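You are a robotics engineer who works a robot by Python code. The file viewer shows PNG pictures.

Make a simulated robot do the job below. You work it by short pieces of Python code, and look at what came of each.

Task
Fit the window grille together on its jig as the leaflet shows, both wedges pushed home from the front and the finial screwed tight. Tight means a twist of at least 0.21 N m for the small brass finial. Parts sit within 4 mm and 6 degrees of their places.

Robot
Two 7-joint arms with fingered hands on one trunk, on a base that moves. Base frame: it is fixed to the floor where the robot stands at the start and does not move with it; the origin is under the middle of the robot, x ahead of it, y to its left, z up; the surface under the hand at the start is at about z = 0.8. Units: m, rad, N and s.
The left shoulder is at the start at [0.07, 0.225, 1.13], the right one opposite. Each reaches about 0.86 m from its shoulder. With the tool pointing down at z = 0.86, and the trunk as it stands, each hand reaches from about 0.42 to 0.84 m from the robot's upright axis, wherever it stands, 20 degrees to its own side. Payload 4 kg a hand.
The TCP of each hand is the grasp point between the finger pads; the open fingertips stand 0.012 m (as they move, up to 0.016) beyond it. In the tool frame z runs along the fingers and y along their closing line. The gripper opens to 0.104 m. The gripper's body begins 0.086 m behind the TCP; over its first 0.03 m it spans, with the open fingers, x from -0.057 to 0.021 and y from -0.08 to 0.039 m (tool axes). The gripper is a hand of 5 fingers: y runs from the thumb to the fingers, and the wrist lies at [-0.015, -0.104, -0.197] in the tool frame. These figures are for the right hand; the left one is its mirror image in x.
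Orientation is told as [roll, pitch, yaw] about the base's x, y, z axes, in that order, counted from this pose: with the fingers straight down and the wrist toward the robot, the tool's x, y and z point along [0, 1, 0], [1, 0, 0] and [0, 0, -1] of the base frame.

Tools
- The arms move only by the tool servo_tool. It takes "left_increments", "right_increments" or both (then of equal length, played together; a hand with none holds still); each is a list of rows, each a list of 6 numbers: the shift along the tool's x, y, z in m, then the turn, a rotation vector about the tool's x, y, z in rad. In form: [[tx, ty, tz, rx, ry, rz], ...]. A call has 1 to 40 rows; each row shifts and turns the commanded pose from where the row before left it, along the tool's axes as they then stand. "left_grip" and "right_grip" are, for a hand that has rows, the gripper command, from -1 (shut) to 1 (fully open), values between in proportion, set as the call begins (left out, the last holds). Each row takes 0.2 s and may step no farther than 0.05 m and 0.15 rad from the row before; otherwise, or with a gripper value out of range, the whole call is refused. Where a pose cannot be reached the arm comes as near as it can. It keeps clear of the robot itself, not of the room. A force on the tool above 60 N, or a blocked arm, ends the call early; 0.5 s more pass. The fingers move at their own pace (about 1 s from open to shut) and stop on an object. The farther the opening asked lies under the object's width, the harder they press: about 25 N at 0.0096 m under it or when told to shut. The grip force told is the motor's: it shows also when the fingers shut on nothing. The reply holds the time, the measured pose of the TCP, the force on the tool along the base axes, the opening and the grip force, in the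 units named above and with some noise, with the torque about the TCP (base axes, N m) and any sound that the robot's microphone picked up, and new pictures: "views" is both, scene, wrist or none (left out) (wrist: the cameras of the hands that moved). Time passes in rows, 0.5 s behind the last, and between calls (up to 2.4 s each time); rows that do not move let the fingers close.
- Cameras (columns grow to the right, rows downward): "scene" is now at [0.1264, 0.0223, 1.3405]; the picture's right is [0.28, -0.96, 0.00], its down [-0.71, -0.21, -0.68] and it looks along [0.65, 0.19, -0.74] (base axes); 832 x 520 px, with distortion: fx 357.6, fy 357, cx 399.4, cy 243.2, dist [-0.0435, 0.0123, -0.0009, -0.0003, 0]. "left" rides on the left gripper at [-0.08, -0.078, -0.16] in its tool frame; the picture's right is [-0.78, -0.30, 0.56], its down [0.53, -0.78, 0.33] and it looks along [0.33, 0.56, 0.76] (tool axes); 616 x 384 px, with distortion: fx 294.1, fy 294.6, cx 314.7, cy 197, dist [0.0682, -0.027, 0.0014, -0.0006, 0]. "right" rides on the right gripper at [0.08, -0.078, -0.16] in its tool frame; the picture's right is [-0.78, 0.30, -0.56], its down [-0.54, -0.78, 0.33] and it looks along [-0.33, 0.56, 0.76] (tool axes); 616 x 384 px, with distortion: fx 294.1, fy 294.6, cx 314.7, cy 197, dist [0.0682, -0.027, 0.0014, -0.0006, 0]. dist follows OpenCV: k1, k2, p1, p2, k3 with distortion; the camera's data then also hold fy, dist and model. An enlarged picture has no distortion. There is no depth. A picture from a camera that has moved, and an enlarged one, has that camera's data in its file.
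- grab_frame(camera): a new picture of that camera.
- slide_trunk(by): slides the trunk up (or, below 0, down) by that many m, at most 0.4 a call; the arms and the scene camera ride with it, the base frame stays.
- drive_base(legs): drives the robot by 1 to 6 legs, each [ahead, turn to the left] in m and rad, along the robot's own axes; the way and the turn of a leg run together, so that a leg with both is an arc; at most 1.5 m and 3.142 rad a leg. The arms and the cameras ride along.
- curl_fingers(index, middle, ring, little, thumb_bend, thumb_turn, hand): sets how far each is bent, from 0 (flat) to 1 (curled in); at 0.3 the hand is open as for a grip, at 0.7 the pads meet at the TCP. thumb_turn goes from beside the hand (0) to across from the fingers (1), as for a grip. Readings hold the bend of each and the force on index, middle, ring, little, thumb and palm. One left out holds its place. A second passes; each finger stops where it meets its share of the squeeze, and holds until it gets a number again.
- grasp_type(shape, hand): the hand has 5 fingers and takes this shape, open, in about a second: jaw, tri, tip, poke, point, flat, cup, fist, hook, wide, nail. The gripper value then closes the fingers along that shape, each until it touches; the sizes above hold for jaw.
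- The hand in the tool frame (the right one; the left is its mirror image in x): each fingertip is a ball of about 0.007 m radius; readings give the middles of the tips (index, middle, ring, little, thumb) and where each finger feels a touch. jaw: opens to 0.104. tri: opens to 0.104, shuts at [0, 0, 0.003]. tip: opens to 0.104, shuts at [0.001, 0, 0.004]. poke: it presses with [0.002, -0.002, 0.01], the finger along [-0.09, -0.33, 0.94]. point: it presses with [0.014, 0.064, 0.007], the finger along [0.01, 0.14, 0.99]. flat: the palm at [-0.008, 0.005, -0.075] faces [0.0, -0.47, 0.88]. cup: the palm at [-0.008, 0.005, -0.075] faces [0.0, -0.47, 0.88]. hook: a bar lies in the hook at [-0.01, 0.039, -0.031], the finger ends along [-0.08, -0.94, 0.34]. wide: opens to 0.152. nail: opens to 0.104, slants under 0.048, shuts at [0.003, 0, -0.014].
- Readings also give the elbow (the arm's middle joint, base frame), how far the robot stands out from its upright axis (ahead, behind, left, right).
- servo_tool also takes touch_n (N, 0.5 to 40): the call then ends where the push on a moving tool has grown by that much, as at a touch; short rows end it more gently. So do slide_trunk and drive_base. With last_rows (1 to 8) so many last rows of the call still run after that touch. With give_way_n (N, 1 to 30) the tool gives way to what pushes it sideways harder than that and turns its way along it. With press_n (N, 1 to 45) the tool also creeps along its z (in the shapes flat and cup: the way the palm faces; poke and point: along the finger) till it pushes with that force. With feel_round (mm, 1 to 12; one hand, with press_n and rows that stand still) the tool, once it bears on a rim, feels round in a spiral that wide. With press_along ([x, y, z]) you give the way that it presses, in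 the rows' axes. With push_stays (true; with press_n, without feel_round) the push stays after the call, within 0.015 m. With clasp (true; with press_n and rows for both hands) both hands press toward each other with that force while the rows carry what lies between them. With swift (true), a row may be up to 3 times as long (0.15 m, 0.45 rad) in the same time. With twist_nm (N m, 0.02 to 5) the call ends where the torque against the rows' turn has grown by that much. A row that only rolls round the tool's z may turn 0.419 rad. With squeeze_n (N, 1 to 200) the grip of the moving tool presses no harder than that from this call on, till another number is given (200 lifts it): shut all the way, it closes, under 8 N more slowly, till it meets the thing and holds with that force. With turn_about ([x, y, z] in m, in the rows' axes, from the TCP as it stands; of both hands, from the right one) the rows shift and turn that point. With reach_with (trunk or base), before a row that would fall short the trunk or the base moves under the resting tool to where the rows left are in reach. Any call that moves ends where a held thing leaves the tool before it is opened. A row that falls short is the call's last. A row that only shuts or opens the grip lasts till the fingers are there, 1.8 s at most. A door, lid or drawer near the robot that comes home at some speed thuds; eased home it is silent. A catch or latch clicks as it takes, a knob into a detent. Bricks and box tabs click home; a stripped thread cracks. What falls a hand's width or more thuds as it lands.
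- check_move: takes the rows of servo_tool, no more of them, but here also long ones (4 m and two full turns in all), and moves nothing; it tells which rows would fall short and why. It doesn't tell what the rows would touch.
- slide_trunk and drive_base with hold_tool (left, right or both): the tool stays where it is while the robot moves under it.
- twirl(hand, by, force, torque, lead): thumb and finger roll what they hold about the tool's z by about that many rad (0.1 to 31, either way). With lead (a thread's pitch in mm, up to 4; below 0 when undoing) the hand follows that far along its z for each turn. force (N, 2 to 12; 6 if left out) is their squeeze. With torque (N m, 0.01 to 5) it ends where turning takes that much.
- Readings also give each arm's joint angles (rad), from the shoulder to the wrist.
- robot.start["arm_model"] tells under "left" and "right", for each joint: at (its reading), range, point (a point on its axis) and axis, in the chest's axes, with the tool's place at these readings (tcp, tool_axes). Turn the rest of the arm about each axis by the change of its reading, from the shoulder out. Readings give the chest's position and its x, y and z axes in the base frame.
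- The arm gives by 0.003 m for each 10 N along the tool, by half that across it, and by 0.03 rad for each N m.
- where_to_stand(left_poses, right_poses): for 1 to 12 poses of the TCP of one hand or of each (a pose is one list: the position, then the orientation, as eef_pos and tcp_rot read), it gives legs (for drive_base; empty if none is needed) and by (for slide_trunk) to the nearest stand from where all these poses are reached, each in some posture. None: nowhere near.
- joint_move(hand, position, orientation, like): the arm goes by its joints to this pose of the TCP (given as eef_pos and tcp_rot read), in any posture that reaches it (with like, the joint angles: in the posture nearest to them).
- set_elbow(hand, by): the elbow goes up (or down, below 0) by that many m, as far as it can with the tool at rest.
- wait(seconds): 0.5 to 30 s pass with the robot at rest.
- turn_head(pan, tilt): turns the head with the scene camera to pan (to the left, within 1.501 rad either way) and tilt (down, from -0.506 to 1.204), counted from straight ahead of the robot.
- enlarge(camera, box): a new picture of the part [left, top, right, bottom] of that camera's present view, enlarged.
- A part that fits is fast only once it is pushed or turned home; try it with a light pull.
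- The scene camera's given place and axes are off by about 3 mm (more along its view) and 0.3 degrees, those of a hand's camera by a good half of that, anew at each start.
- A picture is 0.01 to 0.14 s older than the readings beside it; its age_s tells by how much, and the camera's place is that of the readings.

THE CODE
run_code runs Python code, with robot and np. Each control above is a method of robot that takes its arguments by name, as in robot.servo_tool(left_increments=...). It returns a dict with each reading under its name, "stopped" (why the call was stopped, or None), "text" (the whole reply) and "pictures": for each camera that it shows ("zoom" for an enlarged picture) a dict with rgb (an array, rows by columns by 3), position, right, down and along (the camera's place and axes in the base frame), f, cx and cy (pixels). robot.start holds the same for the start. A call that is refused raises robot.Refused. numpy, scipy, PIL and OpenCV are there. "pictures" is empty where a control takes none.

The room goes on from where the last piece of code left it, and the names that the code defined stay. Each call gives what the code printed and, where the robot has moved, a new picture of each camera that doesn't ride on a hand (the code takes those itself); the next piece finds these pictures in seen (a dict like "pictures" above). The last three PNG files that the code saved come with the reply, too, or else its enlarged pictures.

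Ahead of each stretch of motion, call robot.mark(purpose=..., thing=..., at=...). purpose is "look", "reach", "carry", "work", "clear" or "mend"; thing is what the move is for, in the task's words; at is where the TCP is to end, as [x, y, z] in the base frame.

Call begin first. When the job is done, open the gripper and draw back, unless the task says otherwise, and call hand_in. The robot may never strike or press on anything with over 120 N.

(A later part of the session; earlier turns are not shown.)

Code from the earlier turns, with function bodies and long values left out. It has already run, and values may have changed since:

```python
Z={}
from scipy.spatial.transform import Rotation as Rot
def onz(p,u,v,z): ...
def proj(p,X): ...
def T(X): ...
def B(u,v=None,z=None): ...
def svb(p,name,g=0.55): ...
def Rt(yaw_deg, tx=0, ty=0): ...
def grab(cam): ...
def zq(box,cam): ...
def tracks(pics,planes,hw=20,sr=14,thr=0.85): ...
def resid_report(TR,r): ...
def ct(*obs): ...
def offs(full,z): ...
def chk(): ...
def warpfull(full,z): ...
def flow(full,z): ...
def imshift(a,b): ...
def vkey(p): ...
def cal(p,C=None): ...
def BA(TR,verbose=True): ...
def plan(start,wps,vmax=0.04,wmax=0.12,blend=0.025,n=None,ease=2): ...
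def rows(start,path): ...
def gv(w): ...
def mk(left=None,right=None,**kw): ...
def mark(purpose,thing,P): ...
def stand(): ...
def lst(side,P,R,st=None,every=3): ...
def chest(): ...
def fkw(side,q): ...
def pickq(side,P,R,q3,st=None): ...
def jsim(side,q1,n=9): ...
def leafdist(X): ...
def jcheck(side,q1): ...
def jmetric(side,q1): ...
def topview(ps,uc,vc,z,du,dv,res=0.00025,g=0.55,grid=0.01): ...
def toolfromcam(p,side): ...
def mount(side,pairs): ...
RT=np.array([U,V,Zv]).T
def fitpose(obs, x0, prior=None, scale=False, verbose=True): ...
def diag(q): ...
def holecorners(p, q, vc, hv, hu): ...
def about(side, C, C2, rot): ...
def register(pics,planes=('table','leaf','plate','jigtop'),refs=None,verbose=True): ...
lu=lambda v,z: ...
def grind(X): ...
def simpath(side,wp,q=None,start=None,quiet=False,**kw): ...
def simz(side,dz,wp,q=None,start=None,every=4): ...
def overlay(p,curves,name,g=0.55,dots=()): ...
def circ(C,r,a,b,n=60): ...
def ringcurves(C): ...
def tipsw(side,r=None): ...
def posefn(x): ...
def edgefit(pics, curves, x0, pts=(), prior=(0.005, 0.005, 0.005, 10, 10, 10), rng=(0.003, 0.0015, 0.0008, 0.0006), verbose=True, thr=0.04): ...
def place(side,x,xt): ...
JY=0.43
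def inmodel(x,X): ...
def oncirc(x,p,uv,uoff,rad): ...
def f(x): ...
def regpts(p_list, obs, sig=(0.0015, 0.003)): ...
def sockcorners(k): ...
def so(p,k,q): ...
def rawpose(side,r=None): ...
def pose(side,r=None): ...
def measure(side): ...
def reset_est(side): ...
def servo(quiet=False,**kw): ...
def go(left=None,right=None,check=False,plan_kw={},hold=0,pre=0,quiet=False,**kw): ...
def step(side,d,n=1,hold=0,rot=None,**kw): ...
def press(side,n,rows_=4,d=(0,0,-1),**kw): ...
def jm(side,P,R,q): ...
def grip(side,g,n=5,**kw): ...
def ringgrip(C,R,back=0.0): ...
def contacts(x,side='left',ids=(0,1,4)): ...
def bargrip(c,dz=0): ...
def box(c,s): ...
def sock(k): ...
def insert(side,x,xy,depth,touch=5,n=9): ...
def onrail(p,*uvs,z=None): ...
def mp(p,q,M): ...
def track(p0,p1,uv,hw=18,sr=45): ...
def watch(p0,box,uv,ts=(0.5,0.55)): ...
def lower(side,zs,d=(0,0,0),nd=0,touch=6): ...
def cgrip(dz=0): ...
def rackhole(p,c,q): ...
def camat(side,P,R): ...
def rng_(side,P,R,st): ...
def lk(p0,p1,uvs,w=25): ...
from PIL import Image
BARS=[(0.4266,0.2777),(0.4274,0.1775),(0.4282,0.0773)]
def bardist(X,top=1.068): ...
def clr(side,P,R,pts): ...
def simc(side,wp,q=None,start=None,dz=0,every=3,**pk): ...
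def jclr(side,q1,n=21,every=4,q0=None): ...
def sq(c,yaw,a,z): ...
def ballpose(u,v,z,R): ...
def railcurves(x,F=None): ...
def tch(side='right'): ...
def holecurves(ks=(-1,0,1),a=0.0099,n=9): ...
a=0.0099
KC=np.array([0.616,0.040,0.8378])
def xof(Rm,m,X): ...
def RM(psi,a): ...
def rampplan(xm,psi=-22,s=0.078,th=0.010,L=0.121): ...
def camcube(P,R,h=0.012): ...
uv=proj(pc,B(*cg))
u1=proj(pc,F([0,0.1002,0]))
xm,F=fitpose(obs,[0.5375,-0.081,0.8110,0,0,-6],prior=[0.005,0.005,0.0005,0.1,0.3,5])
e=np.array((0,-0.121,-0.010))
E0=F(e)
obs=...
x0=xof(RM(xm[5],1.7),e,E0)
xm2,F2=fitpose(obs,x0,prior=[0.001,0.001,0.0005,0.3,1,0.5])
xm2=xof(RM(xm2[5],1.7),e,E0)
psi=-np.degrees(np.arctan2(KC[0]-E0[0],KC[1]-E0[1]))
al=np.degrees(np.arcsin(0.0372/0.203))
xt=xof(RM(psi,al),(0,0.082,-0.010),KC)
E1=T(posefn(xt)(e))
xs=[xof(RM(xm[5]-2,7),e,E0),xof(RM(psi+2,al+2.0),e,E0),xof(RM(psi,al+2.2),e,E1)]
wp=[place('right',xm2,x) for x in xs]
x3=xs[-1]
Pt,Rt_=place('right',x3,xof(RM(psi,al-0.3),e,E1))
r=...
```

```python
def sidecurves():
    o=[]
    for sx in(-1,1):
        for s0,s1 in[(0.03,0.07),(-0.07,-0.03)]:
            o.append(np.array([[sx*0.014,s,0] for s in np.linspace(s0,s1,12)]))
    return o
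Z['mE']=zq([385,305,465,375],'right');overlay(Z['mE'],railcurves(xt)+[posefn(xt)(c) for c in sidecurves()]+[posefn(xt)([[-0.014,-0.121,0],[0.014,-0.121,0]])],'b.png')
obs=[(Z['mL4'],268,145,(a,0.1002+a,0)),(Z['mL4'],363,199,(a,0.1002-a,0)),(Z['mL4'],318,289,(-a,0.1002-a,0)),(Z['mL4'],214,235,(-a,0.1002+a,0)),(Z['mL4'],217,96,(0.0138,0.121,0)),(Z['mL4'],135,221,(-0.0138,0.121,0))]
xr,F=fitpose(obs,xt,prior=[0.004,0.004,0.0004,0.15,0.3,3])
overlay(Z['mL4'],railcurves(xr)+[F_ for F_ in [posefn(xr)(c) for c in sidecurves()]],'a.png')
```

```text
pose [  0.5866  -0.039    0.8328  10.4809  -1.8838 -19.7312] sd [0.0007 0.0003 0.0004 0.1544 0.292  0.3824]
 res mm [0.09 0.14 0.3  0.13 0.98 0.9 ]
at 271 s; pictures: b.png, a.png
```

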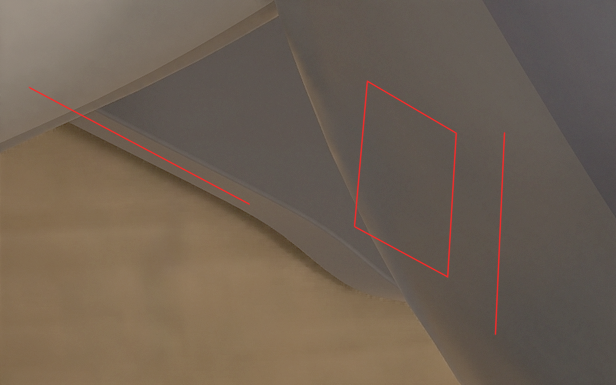

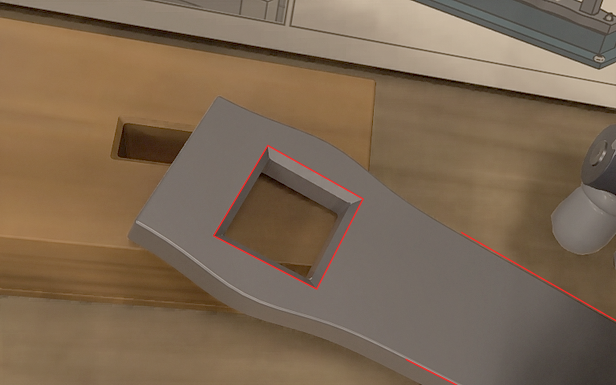

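```python
def toolfor(x,m,tx=0,ty=0,yaw=0):
    Rm=RT@Rot.from_rotvec(np.radians(x[3:6])).as_matrix()@RT.T;return posefn(x)(m),Rm@Rt(yaw,tx,ty)
reset_est('right')
Pg,Rg=toolfor(xr,[0.0012,0,-0.005])
simc('right',[(Pg,Rg)],every=0)
mark('reach','middle rail',Pg)
r=go(right=[(Pg,Rg)],plan_kw=dict(vmax=0.012,ease=2));tch()
Z['m8']=zq([uv[0]-80,uv[1]-50,uv[0]+80,uv[1]+50],'right');overlay(Z['m8'],railcurves(xr),'a.png',dots=[(X,0.007) for X in tipsw('right')])
```

```text
min cam,wrist,fore,wall,margin [0.072 0.073 0.071 0.057 0.599] n 2 q [ 0.18  0.23 -0.56  1.22 -0.33 -0.88  1.44]
t 273.0 stopped None chest [0.0293, 0.0082, 1.4447]
  right T [ 0.5881 -0.0385  0.8253] yaw,ru,rv [-19.62  10.43  -0.41] F [-0.2 -0.1 -0.2] M [0.02 0.   0.01] w 0.0439 gf 0.0 elb [ 0.248 -0.237  1.129]
    q [0.182, 0.22, -0.552, 1.201, -0.344, -0.869, 1.443] ff [0.0, 0.0, 0.1, 0.0, 0.0, 0.0]
  > right joints allow a turn about the tool's z of: [1.571, -2.269]
    est right [ 0.5881 -0.0384  0.8267]
   tips [[0.0079, 0.0284, 0.0038], [-0.0093, 0.0286, 0.0037], [-0.0256, -0.0072, -0.0543], [0.0009, -0.0301, 0.0034]] 
   touch None
at 273 s; pictures: scene, a.png
```

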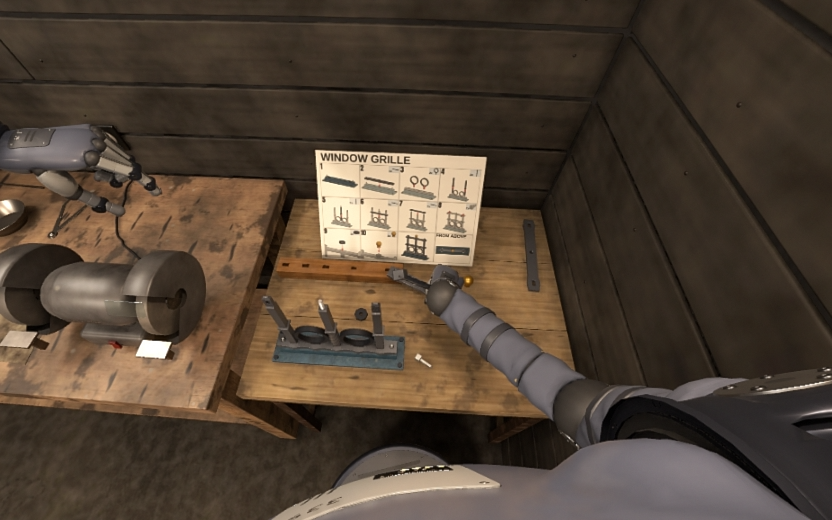

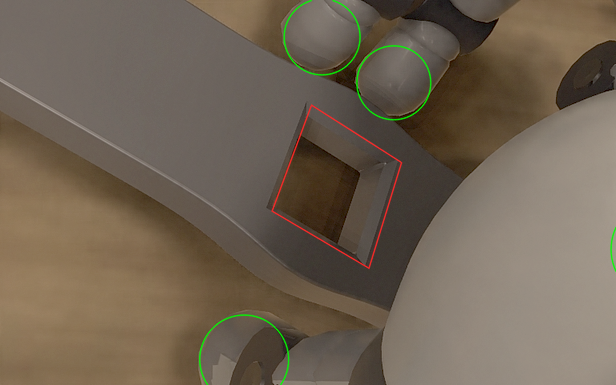

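```python
r=grip('right',-1,6,squeeze_n=14);tch()
Z['m9']=zq([uv[0]-80,uv[1]-50,uv[0]+80,uv[1]+50],'right');overlay(Z['m9'],railcurves(xr),'a.png')
print(inmodel(xr,pose('right')[0]+np.array([t for t in r['right_touch'] if t is not None])@pose('right')[1].T))
```

```text
t 275.3 stopped None chest [0.0301, 0.0084, 1.4456]
  right T [ 0.5882 -0.039   0.8258] yaw,ru,rv [-19.63  10.54  -0.35] F [-0.6 -0.4  0.5] M [0.01 0.01 0.02] w 0.0279 gf 13.0 elb [ 0.249 -0.238  1.13 ]
    q [0.182, 0.222, -0.552, 1.204, -0.342, -0.871, 1.442] ff [4.4, 5.2, 0.0, 0.1, 9.5, 0.1]
  > right joints allow a turn about the tool's z of: [1.571, -2.269]
    est right [ 0.5881 -0.0384  0.8267]
   tips [[0.0084, 0.0192, 0.0043], [-0.009, 0.0194, 0.0043], [-0.0249, -0.0053, -0.064], [0.0, -0.0232, 0.0026]] 
   touch [[0.008, 0.0153, 0.0038], [-0.009, 0.0141, 0.0042], None, None, [-0.0001, -0.0181, 0.0029]]
[[ 0.0165  0.0079 -0.0099]
 [ 0.0153 -0.0091 -0.0103]
 [-0.0169 -0.0002 -0.0091]]
at 275 s; pictures: scene, a.png
```

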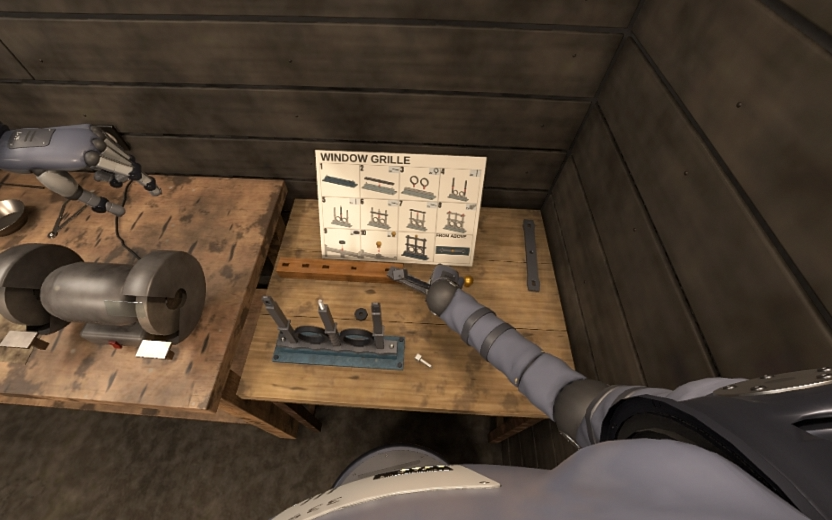

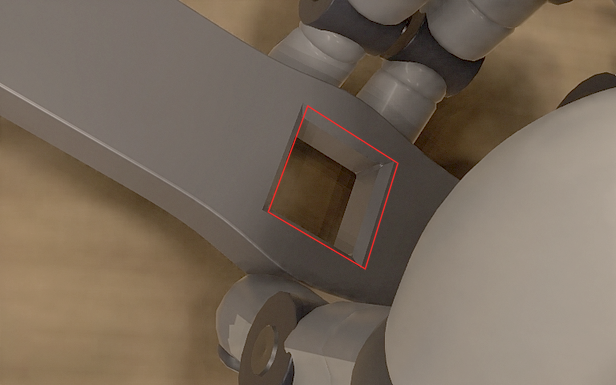

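```python
def mv(x,xts): return [place('right',x,t) for t in xts]
xa=[0.583,-0.038,0.858,6,0,-18];xb=[0.578,-0.036,0.878,0,0,-15]
car=[[0.55,-0.02,0.97,0,0,-8],[0.527,0.06,1.06,0,0,-1],[0.49,0.15,1.105,0,0,JY],[0.4274,0.1775,1.105,0,0,JY],[0.4274,0.1775,1.092,0,0,JY]] if abs(JY)>0.1 else None
print(JY)
if car is None:
    jy=np.degrees(JY);car=[[0.55,-0.02,0.97,0,0,-8],[0.527,0.06,1.06,0,0,-1],[0.49,0.15,1.105,0,0,jy],[0.4274,0.1775,1.105,0,0,jy],[0.4274,0.1775,1.092,0,0,jy]]
else: jy=JY
wp=mv(xr,[xa,xb]);r1=simc('right',wp,every=0);r2=simc('right',mv(xr,car),q=r1[0],start=r1[1],every=3,vmax=0.025)
mark('carry','middle rail',mv(xr,car)[-1][0])
P0,R0_=pose('right')
r=go(right=wp,plan_kw=dict(vmax=0.008,wmax=0.04,ease=3,blend=0.006));tch()
Z['m10']=zq([uv[0]-80,uv[1]-50,uv[0]+80,uv[1]+50],'right');overlay(Z['m10'],railcurves(xb),'a.png')
Z['a']=grab('right');overlay(Z['a'],railcurves(xb),'b.png')
```

```text
0.43
 min cam,wrist,fore,wall,margin [0.058 0.058 0.057 0.055 0.632] n 4 q [ 0.21  0.24 -0.61  1.38 -0.3  -1.16  1.25]
   [ 0.577 -0.035  0.879] cam 0.055 wrist 0.057 fore 0.056 wall 0.053 m 0.65 j2 elb [ 0.26 -0.24  1.13]
   [ 0.559 -0.023  0.939] cam 0.041 wrist 0.066 fore 0.068 wall 0.036 m 0.67 j6 elb [ 0.25 -0.26  1.13]
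   [0.542 0.01  0.998] cam 0.077 wrist 0.066 fore 0.092 wall 0.049 m 0.51 j6 elb [ 0.26 -0.25  1.14]
   [0.528 0.059 1.048] cam 0.122 wrist 0.064 fore 0.118 wall 0.086 m 0.36 j6 elb [ 0.28 -0.21  1.14]
   [0.504 0.117 1.082] cam 0.154 wrist 0.077 fore 0.120 wall 0.139 m 0.24 j6 elb [ 0.29 -0.16  1.14]
   [0.461 0.162 1.098] cam 0.176 wrist 0.081 fore 0.124 wall 0.179 m 0.15 j6 elb [ 0.28 -0.12  1.15]
   [0.429 0.177 1.086] cam 0.174 wrist 0.067 fore 0.130 wall 0.186 m 0.14 j6 elb [ 0.26 -0.11  1.14]
 min cam,wrist,fore,wall,margin [0.041 0.057 0.056 0.035 0.137] n 19 q [ 0.35 -0.12 -0.97  1.81 -0.41 -1.87  1.08]
t 277.6 stopped None chest [0.0295, 0.0093, 1.4441]
  right T [ 0.5798 -0.0377  0.8696] yaw,ru,rv [-14.82  -0.23  -0.06] F [ 0.9 -1.  -4.5] M [-0.02 -0.03  0.03] w 0.0275 gf 13.7 elb [ 0.258 -0.24   1.134]
    q [0.206, 0.237, -0.599, 1.374, -0.302, -1.152, 1.237] ff [5.2, 6.1, 0.0, 0.0, 11.2, 0.0]
  > right joints allow a turn about the tool's z of: [1.571, -1.222]
    est right [ 0.5792 -0.0367  0.8712]
   tips [[0.0084, 0.0192, 0.0043], [-0.009, 0.0194, 0.0043], [-0.0265, -0.005, -0.0653], [0.0, -0.0232, 0.0026]] 
   touch [[0.0082, 0.0152, 0.0042], [-0.0086, 0.0145, 0.0036], None, None, [0.001, -0.0182, 0.0026]]
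at 278 s; pictures: scene, a.png, b.png
```

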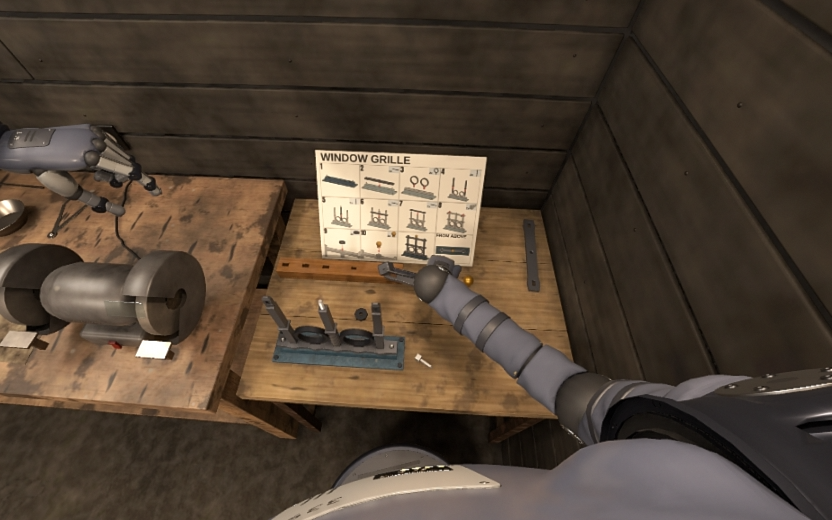

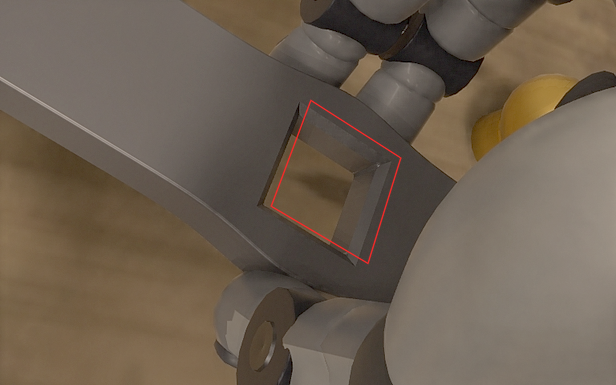

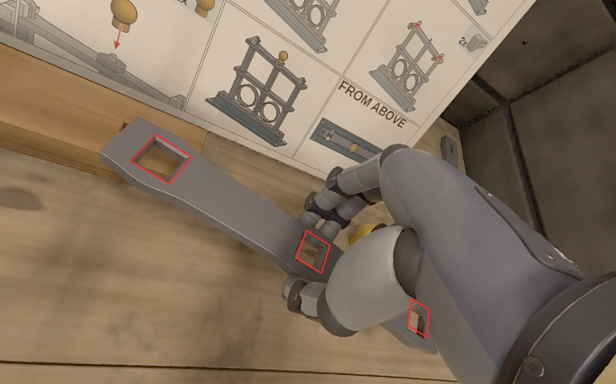

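```python
wp=mv(xb,car)
mark('carry','middle rail',wp[-1][0])
r=go(right=wp,plan_kw=dict(vmax=0.02,wmax=0.05,ease=6,blend=0.025));tch()
Z['m11']=zq([uv[0]-80,uv[1]-50,uv[0]+80,uv[1]+50],'right');overlay(Z['m11'],railcurves(car[-1]),'a.png')
Z['a']=grab('right');overlay(Z['a'],railcurves(car[-1]),'b.png')
Z['l']=zq([390,90,540,310],'left');svb(Z['l'],'c.png')
```

```text
t 283.4 stopped None chest [0.0301, 0.0081, 1.4446]
  right T [0.4293 0.1785 1.0828] yaw,ru,rv [ 0.59 -0.29 -0.06] F [ 0.9  0.8 -5.2] M [ 0.01 -0.01  0.04] w 0.0274 gf 13.9 elb [ 0.314 -0.127  1.161]
    q [0.52, -0.023, -1.121, 1.806, -0.192, -1.925, 1.288] ff [5.2, 6.0, 0.1, 0.0, 11.2, 0.0]
  > right joints allow a turn about the tool's z of: [0.175, -4.538]
    est right [0.4288 0.1783 1.0833]
   tips [[0.0084, 0.0192, 0.0043], [-0.009, 0.0194, 0.0043], [-0.0265, -0.005, -0.0653], [0.0, -0.0232, 0.0026]] 
   touch [[0.0079, 0.0152, 0.0038], [-0.0077, 0.0145, 0.0037], None, None, [0.0008, -0.0179, 0.0031]]
at 283 s; pictures: scene, a.png, b.png, c.png
```

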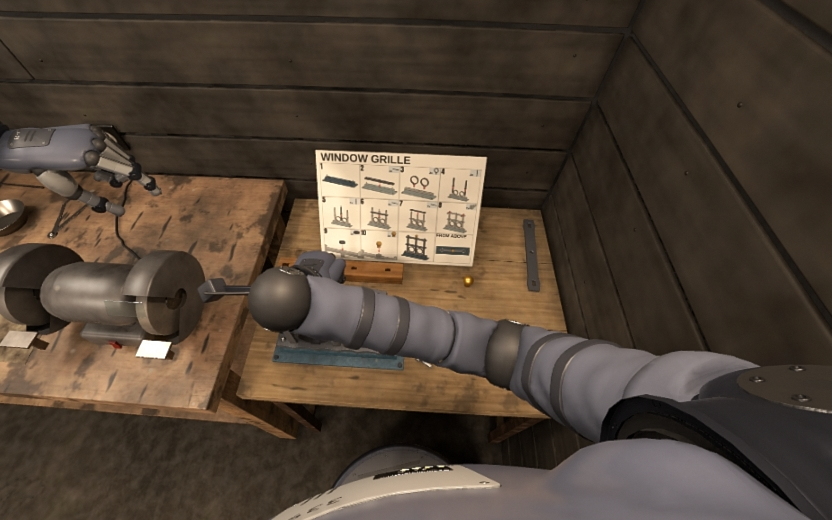

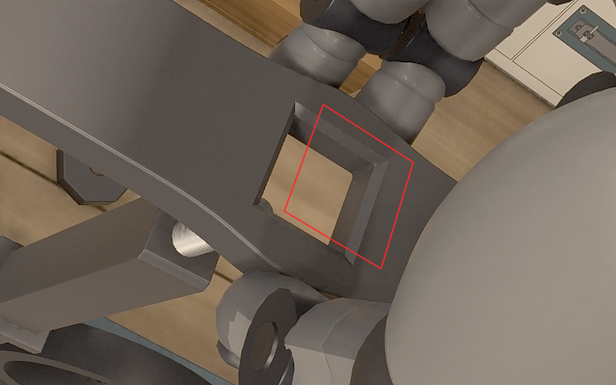

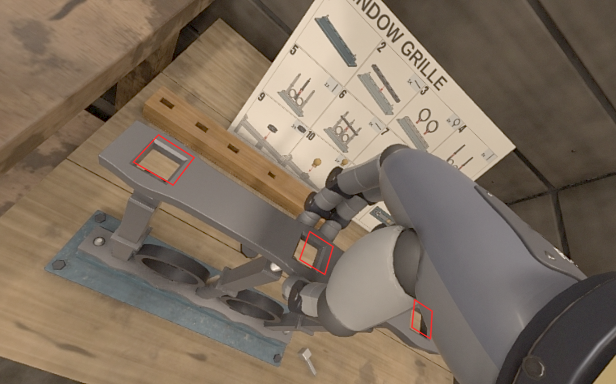

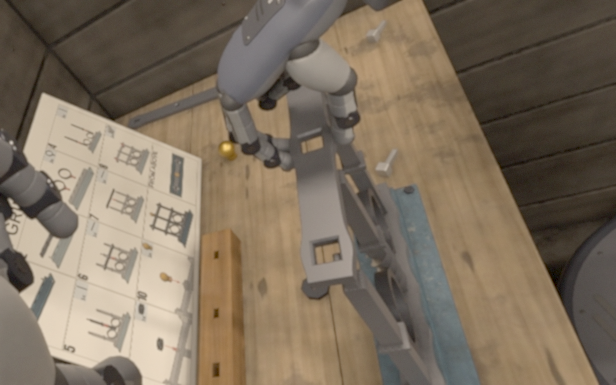

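```python
def zavg(box,cam,n=6):
    ps=[zq(box,cam) for i in range(n)];q=dict(ps[-1])
    q['position']=np.mean([p['position'] for p in ps],0)
    Rm=Rot.from_matrix([np.array([p['right'],p['down'],p['along']]).T for p in ps]).mean().as_matrix();q['right'],q['down'],q['along']=Rm.T
    q['rgb']=np.mean([p['rgb'] for p in ps],0).round().astype(np.uint8)
    q['sd']=np.std([p['position'] for p in ps],0);return q
Z['hL']=zavg([70,115,250,228],'right');Z['hM']=zavg([230,215,366,300],'right');Z['hR']=zavg([385,290,465,360],'right');Z['lL']=zavg([420,130,510,280],'left')
print(Z['hL']['sd'],Z['hM']['sd'],Z['lL']['sd'])
def barcurves():
    o=[]
    for u,v in BARS:
        o.append(sq(np.array([u,v]),jy,0.016,1.036));o.append(sq(np.array([u,v]),jy,0.016,0.943))
        o.append(np.array([B(u,v,1.036),B(u,v,1.066)]))
    return o
overlay(Z['hL'],barcurves(),'a.png');overlay(Z['hM'],barcurves(),'b.png');
im=np.hstack([overlay(Z['lL'],barcurves(),None),overlay(Z['hR'],[],None)]);Image.fromarray(im).save('c.png');print(im.shape)
```

```text
[0. 0. 0.] [0. 0. 0.] [0. 0. 0.]
(385, 1232, 3)
at 283 s; pictures: a.png, b.png, c.png
```

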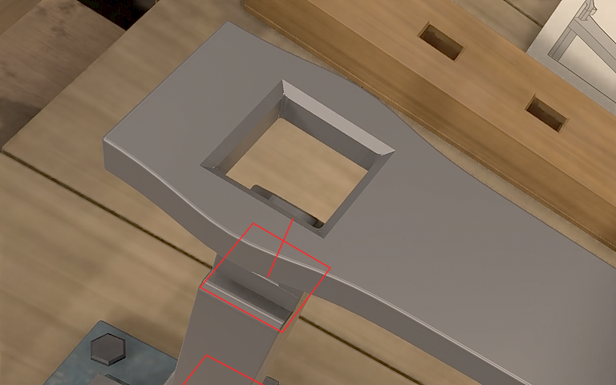

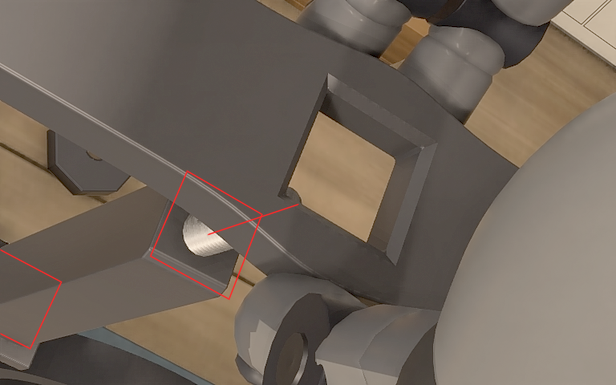

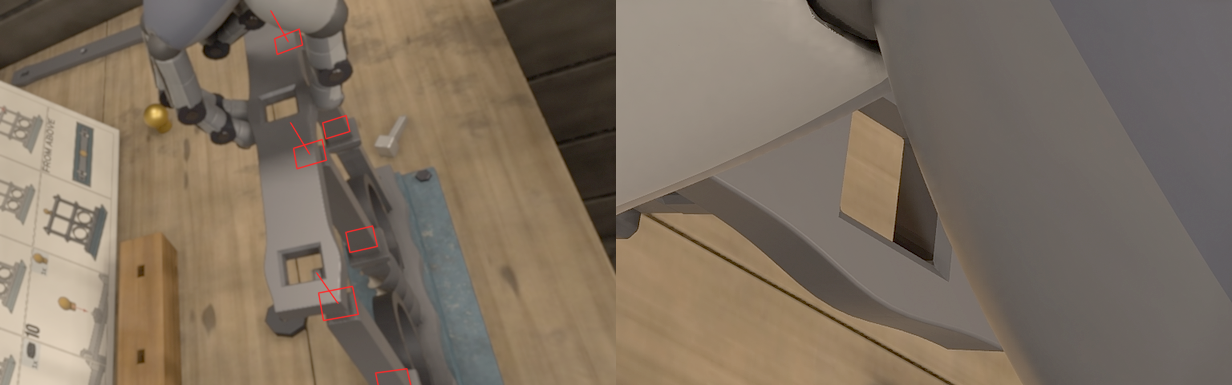

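```python
obs=[(Z['hL'],283,79,(a,0.1002+a,0)),(Z['hL'],395,152,(a,0.1002-a,0)),(Z['hL'],321,237,(-a,0.1002-a,0)),(Z['hL'],200,166,(-a,0.1002+a,0)),
     (Z['hM'],329,73,(a,a,0)),(Z['hM'],438,145,(a,-a,0)),(Z['hM'],391,264,(-a,-a,0)),(Z['hM'],277,196,(-a,a,0)),
     (Z['hR'],223,213,(-a,-0.1002+a,0)),(Z['hR'],333,280,(-a,-0.1002-a,0))]
xh,F=fitpose(obs,car[-1],prior=[0.005,0.005,0.005,5,5,5])
for k in(1,0,-1): print(k,F([0,k*0.1002,0]).round(4))
Z['bL']=zq([118,183,178,221],'right');Z['bM']=zq([250,248,306,288],'right');Z['lL2']=zq([440,205,500,265],'left')
im=np.hstack([overlay(Z['bL'],barcurves(),None),overlay(Z['bM'],barcurves(),None)]);Image.fromarray(im).save('a.png')
overlay(Z['lL'],railcurves(xh)+barcurves(),'b.png');overlay(Z['lL2'],railcurves(xh)+barcurves(),'c.png')
```

```text
pose [ 0.4273  0.1805  1.0878 -3.4438 -1.019  -1.0544] sd [0.0001 0.0001 0.0002 0.1867 0.9454 0.0908]
 res mm [0.21 0.31 0.32 0.03 0.1  0.49 0.4  0.09 0.3  0.08]
1 [0.4292 0.2805 1.0818]
0 [0.4273 0.1805 1.0878]
-1 [0.4254 0.0805 1.0938]
at 283 s; pictures: a.png, b.png, c.png
```

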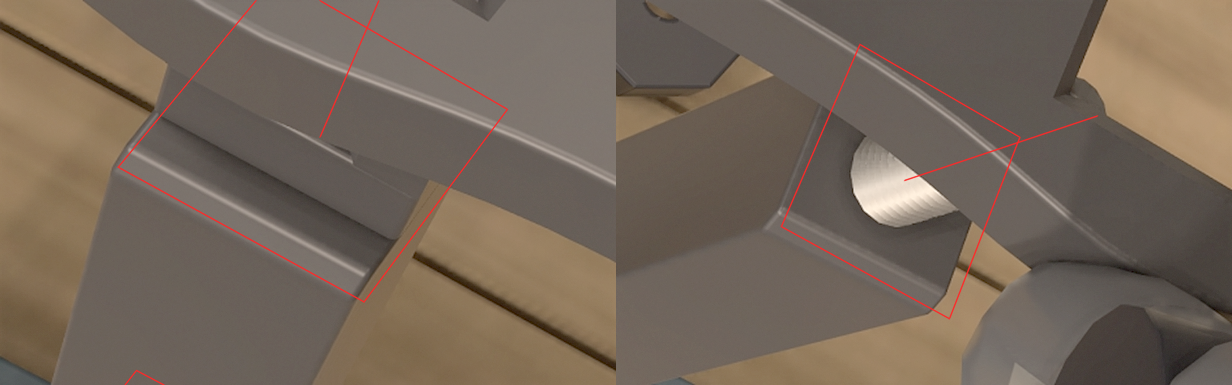

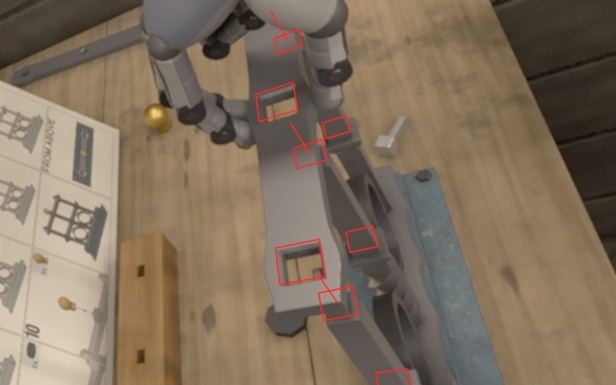

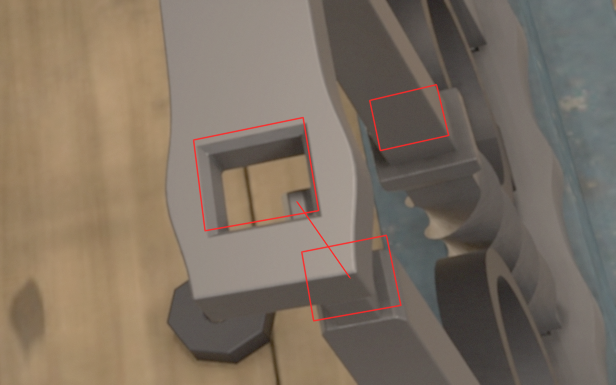

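```python
xh[4]=-0.5
t1=[0.4274,0.178,1.084,0,0,jy];t2=[0.4274,0.178,1.070,0,0,jy]
wp=mv(xh,[t1,t2])
mark('carry','middle rail',B(0.4274,0.178,0.99))
r=go(right=wp,plan_kw=dict(vmax=0.004,wmax=0.02,ease=2,blend=0.002));tch()
def railpics():
    Z['hL']=zq([70,115,250,228],'right');Z['hM']=zq([230,215,366,300],'right');Z['hR']=zq([385,290,465,360],'right');Z['lL']=zq([420,130,520,290],'left')
railpics()
overlay(Z['hL'],railcurves(t2),'a.png');overlay(Z['hM'],railcurves(t2),'b.png');
im=np.hstack([overlay(Z['lL'],[],None),overlay(Z['hR'],railcurves(t2),None)]);Image.fromarray(im).save('c.png')
```

```text
t 285.4 stopped None chest [0.0305, 0.0078, 1.4446]
  right T [0.4299 0.1758 1.0661] yaw,ru,rv [2.07 3.21 0.17] F [-0.   0.6 -4.1] M [-0.06 -0.02 -0.02] w 0.0274 gf 13.8 elb [ 0.31  -0.147  1.154]
    q [0.473, 0.03, -1.114, 1.831, -0.187, -1.819, 1.307] ff [5.3, 6.0, 0.1, 0.0, 11.2, 0.0]
  > right joints allow a turn about the tool's z of: [0.349, -4.538]
    est right [0.4295 0.176  1.0656]
   tips [[0.0084, 0.0192, 0.0043], [-0.009, 0.0194, 0.0043], [-0.0265, -0.005, -0.0653], [0.0, -0.0232, 0.0026]] 
   touch [[0.0079, 0.0151, 0.004], [-0.0086, 0.0151, 0.0035], None, None, [-0.0003, -0.0176, 0.0029]]
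at 285 s; pictures: scene, a.png, b.png, c.png
```

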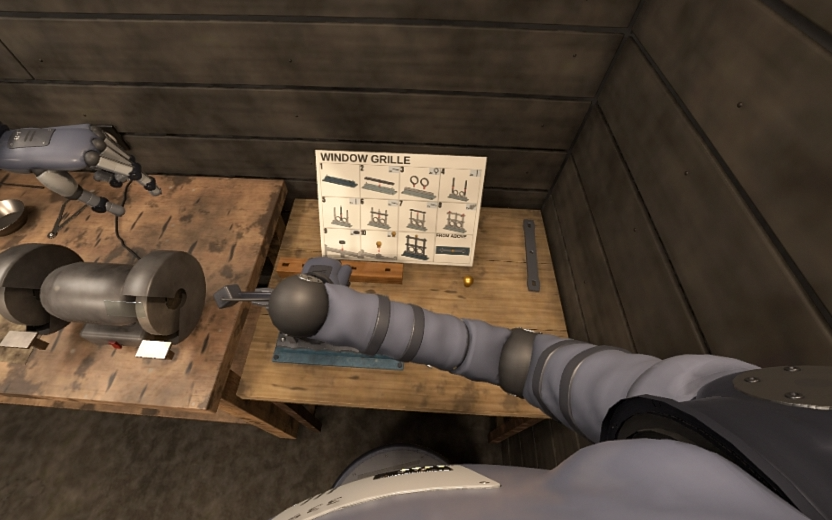

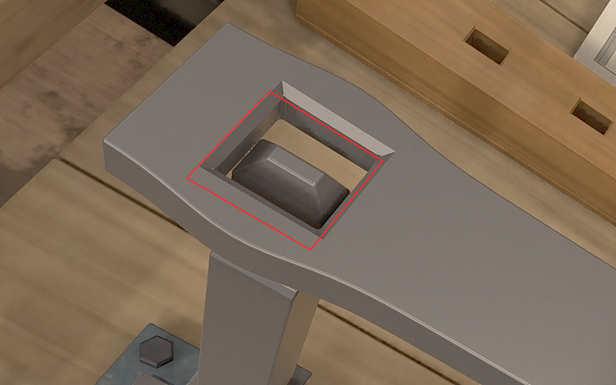

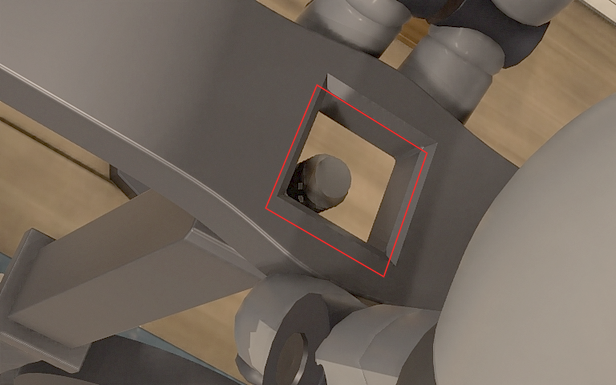

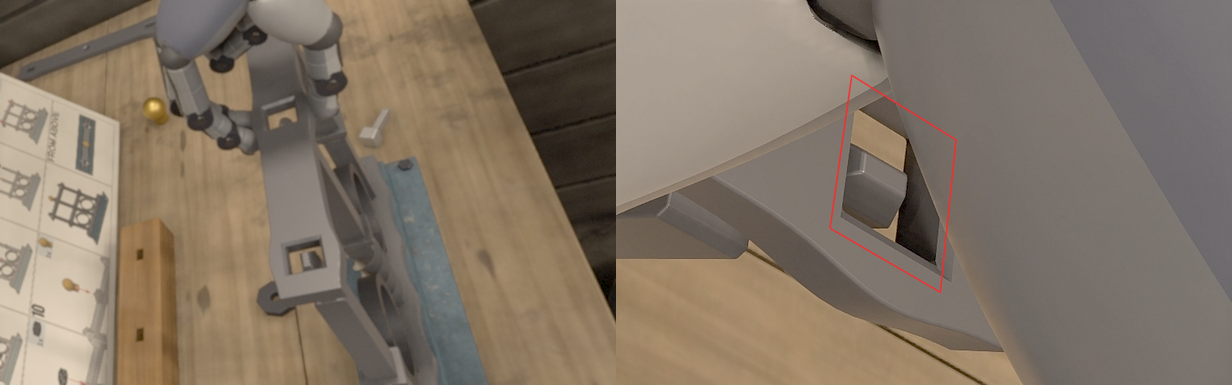

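```python
obs=[(Z['hL'],282,80,(a,0.1002+a,0)),(Z['hL'],393,153,(a,0.1002-a,0)),(Z['hL'],320,238,(-a,0.1002-a,0)),(Z['hL'],199,167,(-a,0.1002+a,0)),
     (Z['hM'],328,73,(a,a,0)),(Z['hM'],437,144,(a,-a,0)),(Z['hM'],391,264,(-a,-a,0)),(Z['hM'],277,195,(-a,a,0)),
     (Z['hR'],225,213,(-a,-0.1002+a,0)),(Z['hR'],335,281,(-a,-0.1002-a,0))]
xh,F=fitpose(obs,t2,prior=[0.005,0.005,0.005,5,2,5])
tl=T(onz(cal(Z['hL']),294,165.5,1.0677));tm=T(onz(cal(Z['hM']),332,179,1.064));tr=T(onz(cal(Z['hR']),268,173,1.0677))
for k,t in zip((1,0,-1),(tl,tm,tr)): print(k,F([0,k*0.1002,0]).round(4),t.round(4),((t-F([0,k*0.1002,0]))*1e3).round(1))
print('shank corner L',T(onz(cal(Z['hL']),209,256,1.0355)),T(onz(cal(Z['hL']),298,294,1.0355)),'M',T(onz(cal(Z['hM']),190,234,1.0355)))
print(T(pose('right')[0]),T(rawpose('right')[0]))
```

```text
pose [ 0.4293  0.1775  1.0709 -0.1371 -0.2086  0.2696] sd [0.0001 0.0001 0.0002 0.1734 0.8734 0.0933]
 res mm [0.26 0.3  0.26 0.01 0.12 0.33 0.36 0.12 0.32 0.07]
1 [0.4288 0.2777 1.0707] [0.4286 0.2784 1.0677] [-0.2  0.7 -3. ]
0 [0.4293 0.1775 1.0709] [0.4288 0.178  1.064 ] [-0.5  0.5 -6.9]
-1 [0.4298 0.0773 1.0712] [0.4295 0.0775 1.0677] [-0.3  0.2 -3.5]
shank corner L [0.4202 0.2856 1.0355] [0.4223 0.2699 1.0355] M [0.4216 0.1854 1.0355]
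[0.4295 0.176  1.0656] [0.4299 0.1758 1.0661]
at 285 s; pictures: none, as the robot has not moved
```

```python
mark('carry','middle rail',B(0.429,0.1765,0.995))
r=lower('right',[0.005,0.010,0.015,0.019,0.022,0.025,0.028,0.031,0.035,0.04,0.045,0.05,0.055,0.06],d=(-0.0003,0.0004,0),nd=1,touch=4);tch()
railpics()
overlay(Z['hL'],[],'a.png');overlay(Z['hM'],[],'b.png');overlay(Z['lL'],[],'c.png')
```

```text
t 288.9 stopped None chest [0.0303, 0.0081, 1.4449]
  right T [0.4283 0.1768 1.0041] yaw,ru,rv [1.96 3.09 0.11] F [ 0.4  1.1 -4.6] M [ 0.02 -0.03  0.01] w 0.0286 gf 14.0 elb [ 0.296 -0.156  1.143]
    q [0.417, 0.056, -1.152, 1.703, -0.222, -1.653, 1.375] ff [5.6, 6.0, 0.0, 0.1, 11.0, 0.1]
  > right joints allow a turn about the tool's z of: [0.349, -4.538]
    est right [0.429  0.1765 1.0054]
went down 0.06026421774097512
   tips [[0.0084, 0.0197, 0.0029], [-0.009, 0.0194, 0.0043], [-0.0265, -0.005, -0.0653], [0.0, -0.0232, 0.0026]] 
   touch [[0.0079, 0.015, 0.0038], [-0.0074, 0.0139, 0.0036], None, None, [-0.0001, -0.0173, 0.0035]]
at 289 s; pictures: scene, a.png, b.png, c.png
```

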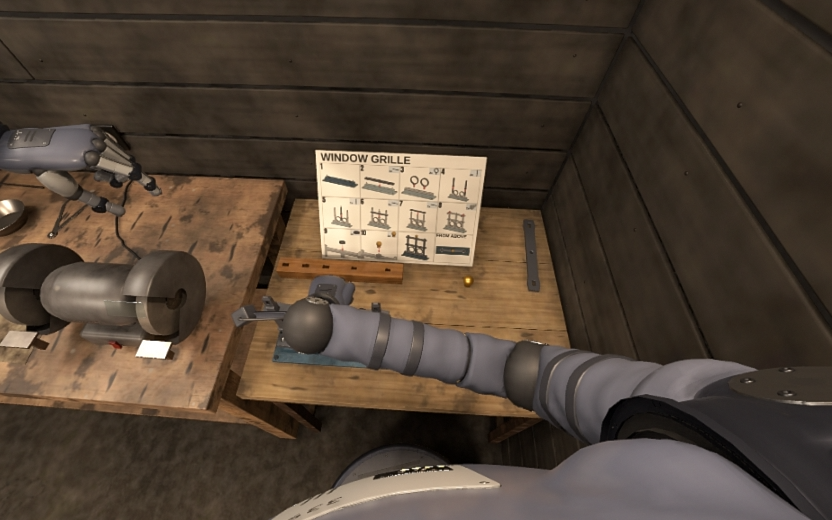

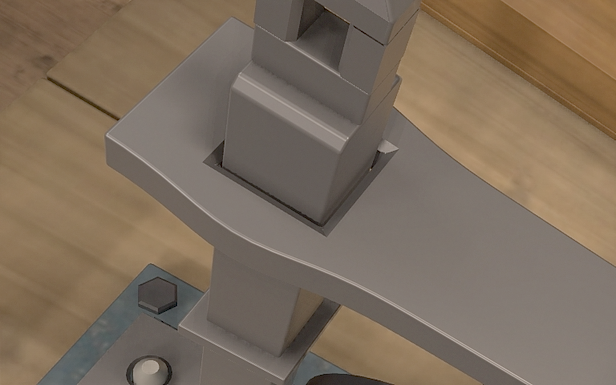

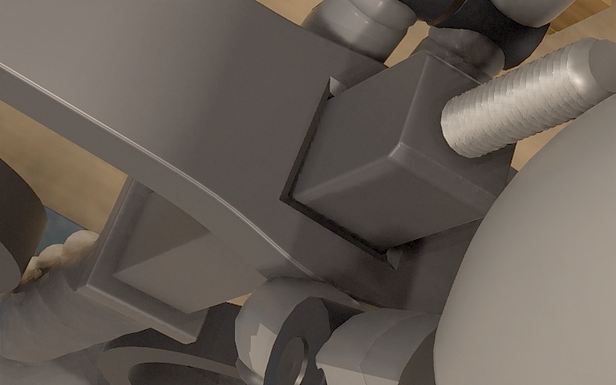

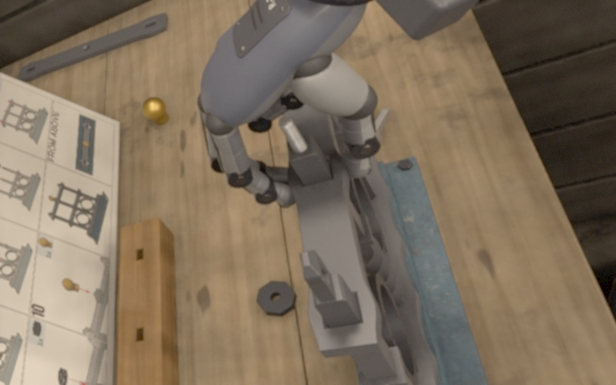

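```python
r=lower('right',[0.004,0.008,0.011,0.014,0.016,0.018,0.02,0.022,0.024],touch=2.5);tch();print(r['right_finger forces'])
Z['lL']=zq([420,130,520,290],'left');Z['a']=zq([250,140,480,330],'right')
overlay(Z['a'],[],'b.png');overlay(Z['lL'],[],'c.png')
```

```text
t 291.1 stopped None chest [0.0303, 0.008, 1.4449]
  right T [0.4296 0.1759 0.9819] yaw,ru,rv [2.01 3.21 0.23] F [ 0.2 -0.8 -4.3] M [-0.04 -0.02  0.  ] w 0.0287 gf 14.0 elb [ 0.292 -0.158  1.143]
    q [0.396, 0.058, -1.161, 1.644, -0.241, -1.588, 1.4] ff [5.5, 6.2, 0.0, 0.0, 11.4, 0.6]
  > right joints allow a turn about the tool's z of: [0.349, -4.363]
    est right [0.4291 0.1764 0.9813]
went down 0.02406496648147549
   tips [[0.0084, 0.0197, 0.0029], [-0.009, 0.0194, 0.0043], [-0.0265, -0.005, -0.0653], [0.0, -0.0232, 0.0026]] 
   touch [[0.0077, 0.0147, 0.0025], [-0.008, 0.0143, 0.0037], None, None, [-0.0004, -0.018, 0.0029]]
[5.5, 6.2, 0.0, 0.0, 11.4, 0.6]
at 291 s; pictures: scene, b.png, c.png
```

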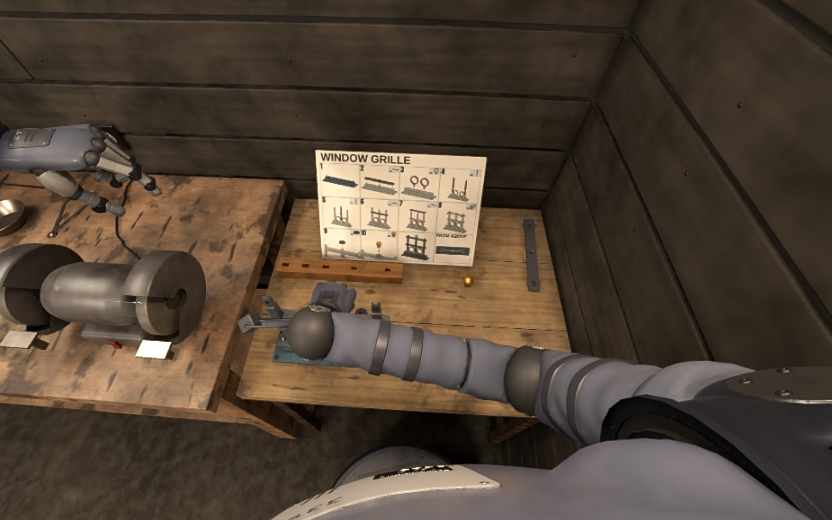

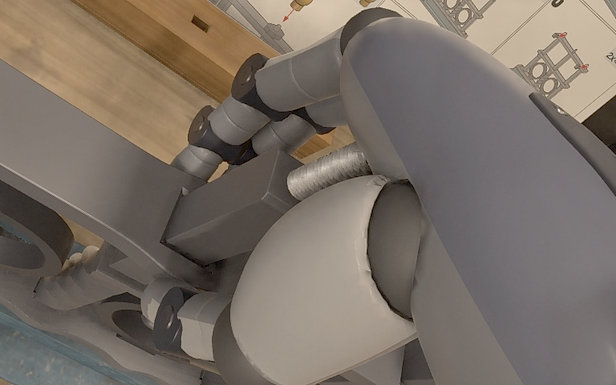

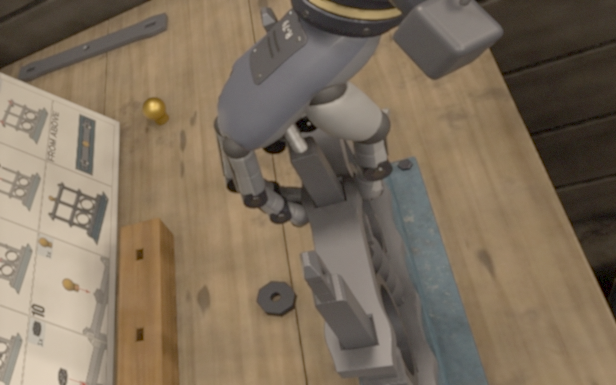

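```python
mark('clear','middle rail',B(0.429,0.176,1.10))
r=grip('right',gv(0.05),3);tch()
Z['lL']=zq([420,130,520,290],'left');Z['a']=grab('right')
xs_=[0.4274,0.1775,0.953,0,0,jy]
pc=cal(Z['a']);u1=proj(pc,posefn(xs_)([0,0.1002,0]))
Z['hL']=zq([u1[0]-96,u1[1]-60,u1[0]+96,u1[1]+60],'right')
overlay(Z['a'],railcurves(xs_),'a.png');overlay(Z['hL'],railcurves(xs_),'b.png');overlay(Z['lL'],railcurves(xs_),'c.png')
```

```text
t 292.9 stopped None chest [0.0298, 0.0076, 1.4449]
  right T [0.4292 0.1756 0.9822] yaw,ru,rv [1.89 3.21 0.29] F [0.6 0.2 0. ] M [0.01 0.01 0.  ] w 0.0497 gf 0.0 elb [ 0.29  -0.161  1.143]
    q [0.394, 0.058, -1.159, 1.644, -0.241, -1.588, 1.4] ff [0.0, 0.1, 0.1, 0.1, 0.0, 0.5]
  > right joints allow a turn about the tool's z of: [0.349, -4.363]
    est right [0.4291 0.1764 0.9813]
   tips [[0.0073, 0.031, 0.0044], [-0.0092, 0.0322, 0.0039], [-0.0248, -0.0059, -0.0554], [-0.0005, -0.0328, 0.0022]] 
   touch None
at 293 s; pictures: scene, a.png, b.png, c.png
```

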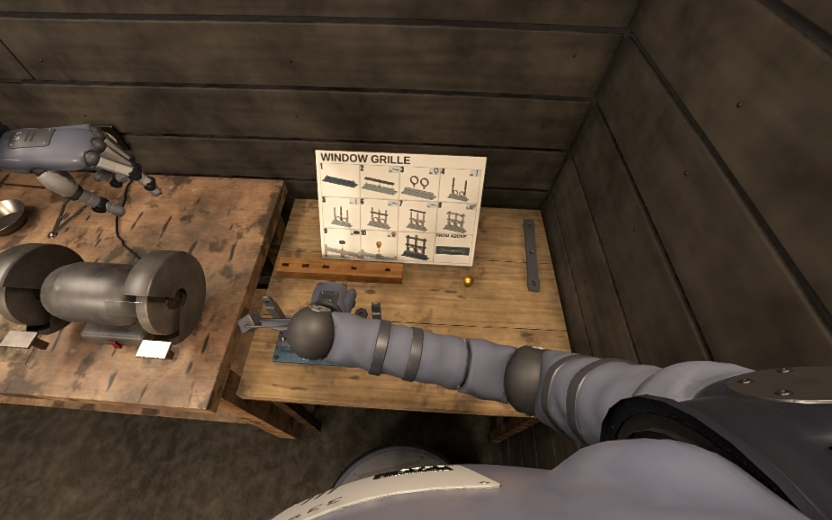

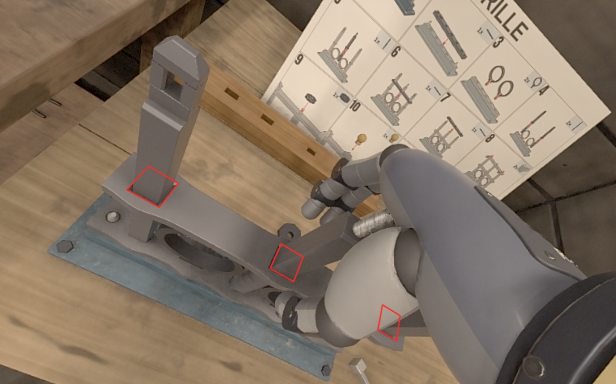

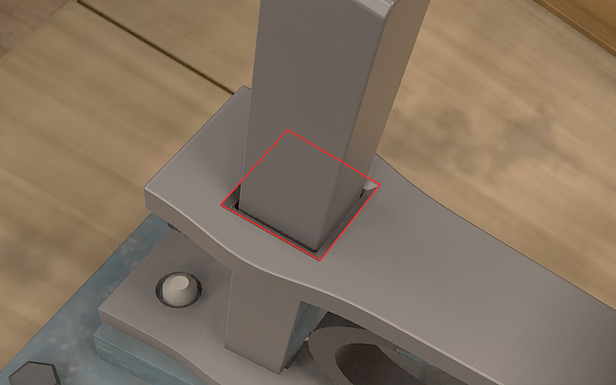

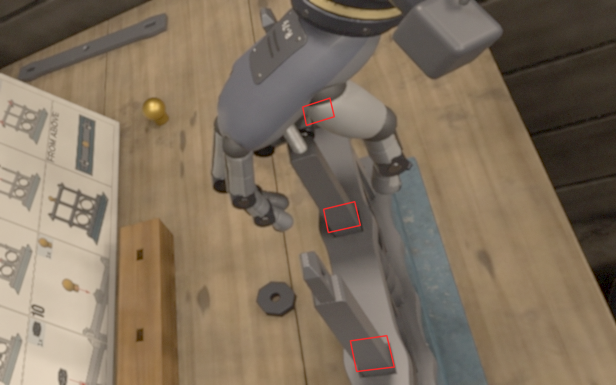

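```python
Z['tN']=zq([515,272,550,296],'scene');Z['tF']=zq([512,214,544,236],'scene');svb(Z['tN'],'a.png');svb(Z['tF'],'b.png')
pc=cal(Z['top1s'])
for z in (0.8102,0.8112,0.8122):
    print(z,[T(onz(pc,u,v,z)).round(4).tolist() for u,v in[(377,414),(363,235),(349,77)]])
print(ct((Z['top1s'],363,235),(Z['top1'],316,235)),ct((Z['top1s'],349,77),(Z['top1'],301,74)))
```

```text
0.8102 [[0.6388, -0.313, 0.8102], [0.739, -0.3216, 0.8102], [0.8381, -0.3293, 0.8102]]
0.8112 [[0.6382, -0.3126, 0.8112], [0.7383, -0.3212, 0.8112], [0.8373, -0.3289, 0.8112]]
0.8122 [[0.6376, -0.3122, 0.8122], [0.7376, -0.3208, 0.8122], [0.8364, -0.3284, 0.8122]]
(array([ 0.7364, -0.3208,  0.813 ]), array([0.68, 0.68])) (array([ 0.8364, -0.3293,  0.8114]), array([0.84, 0.84]))
at 293 s; pictures: a.png, b.png
```

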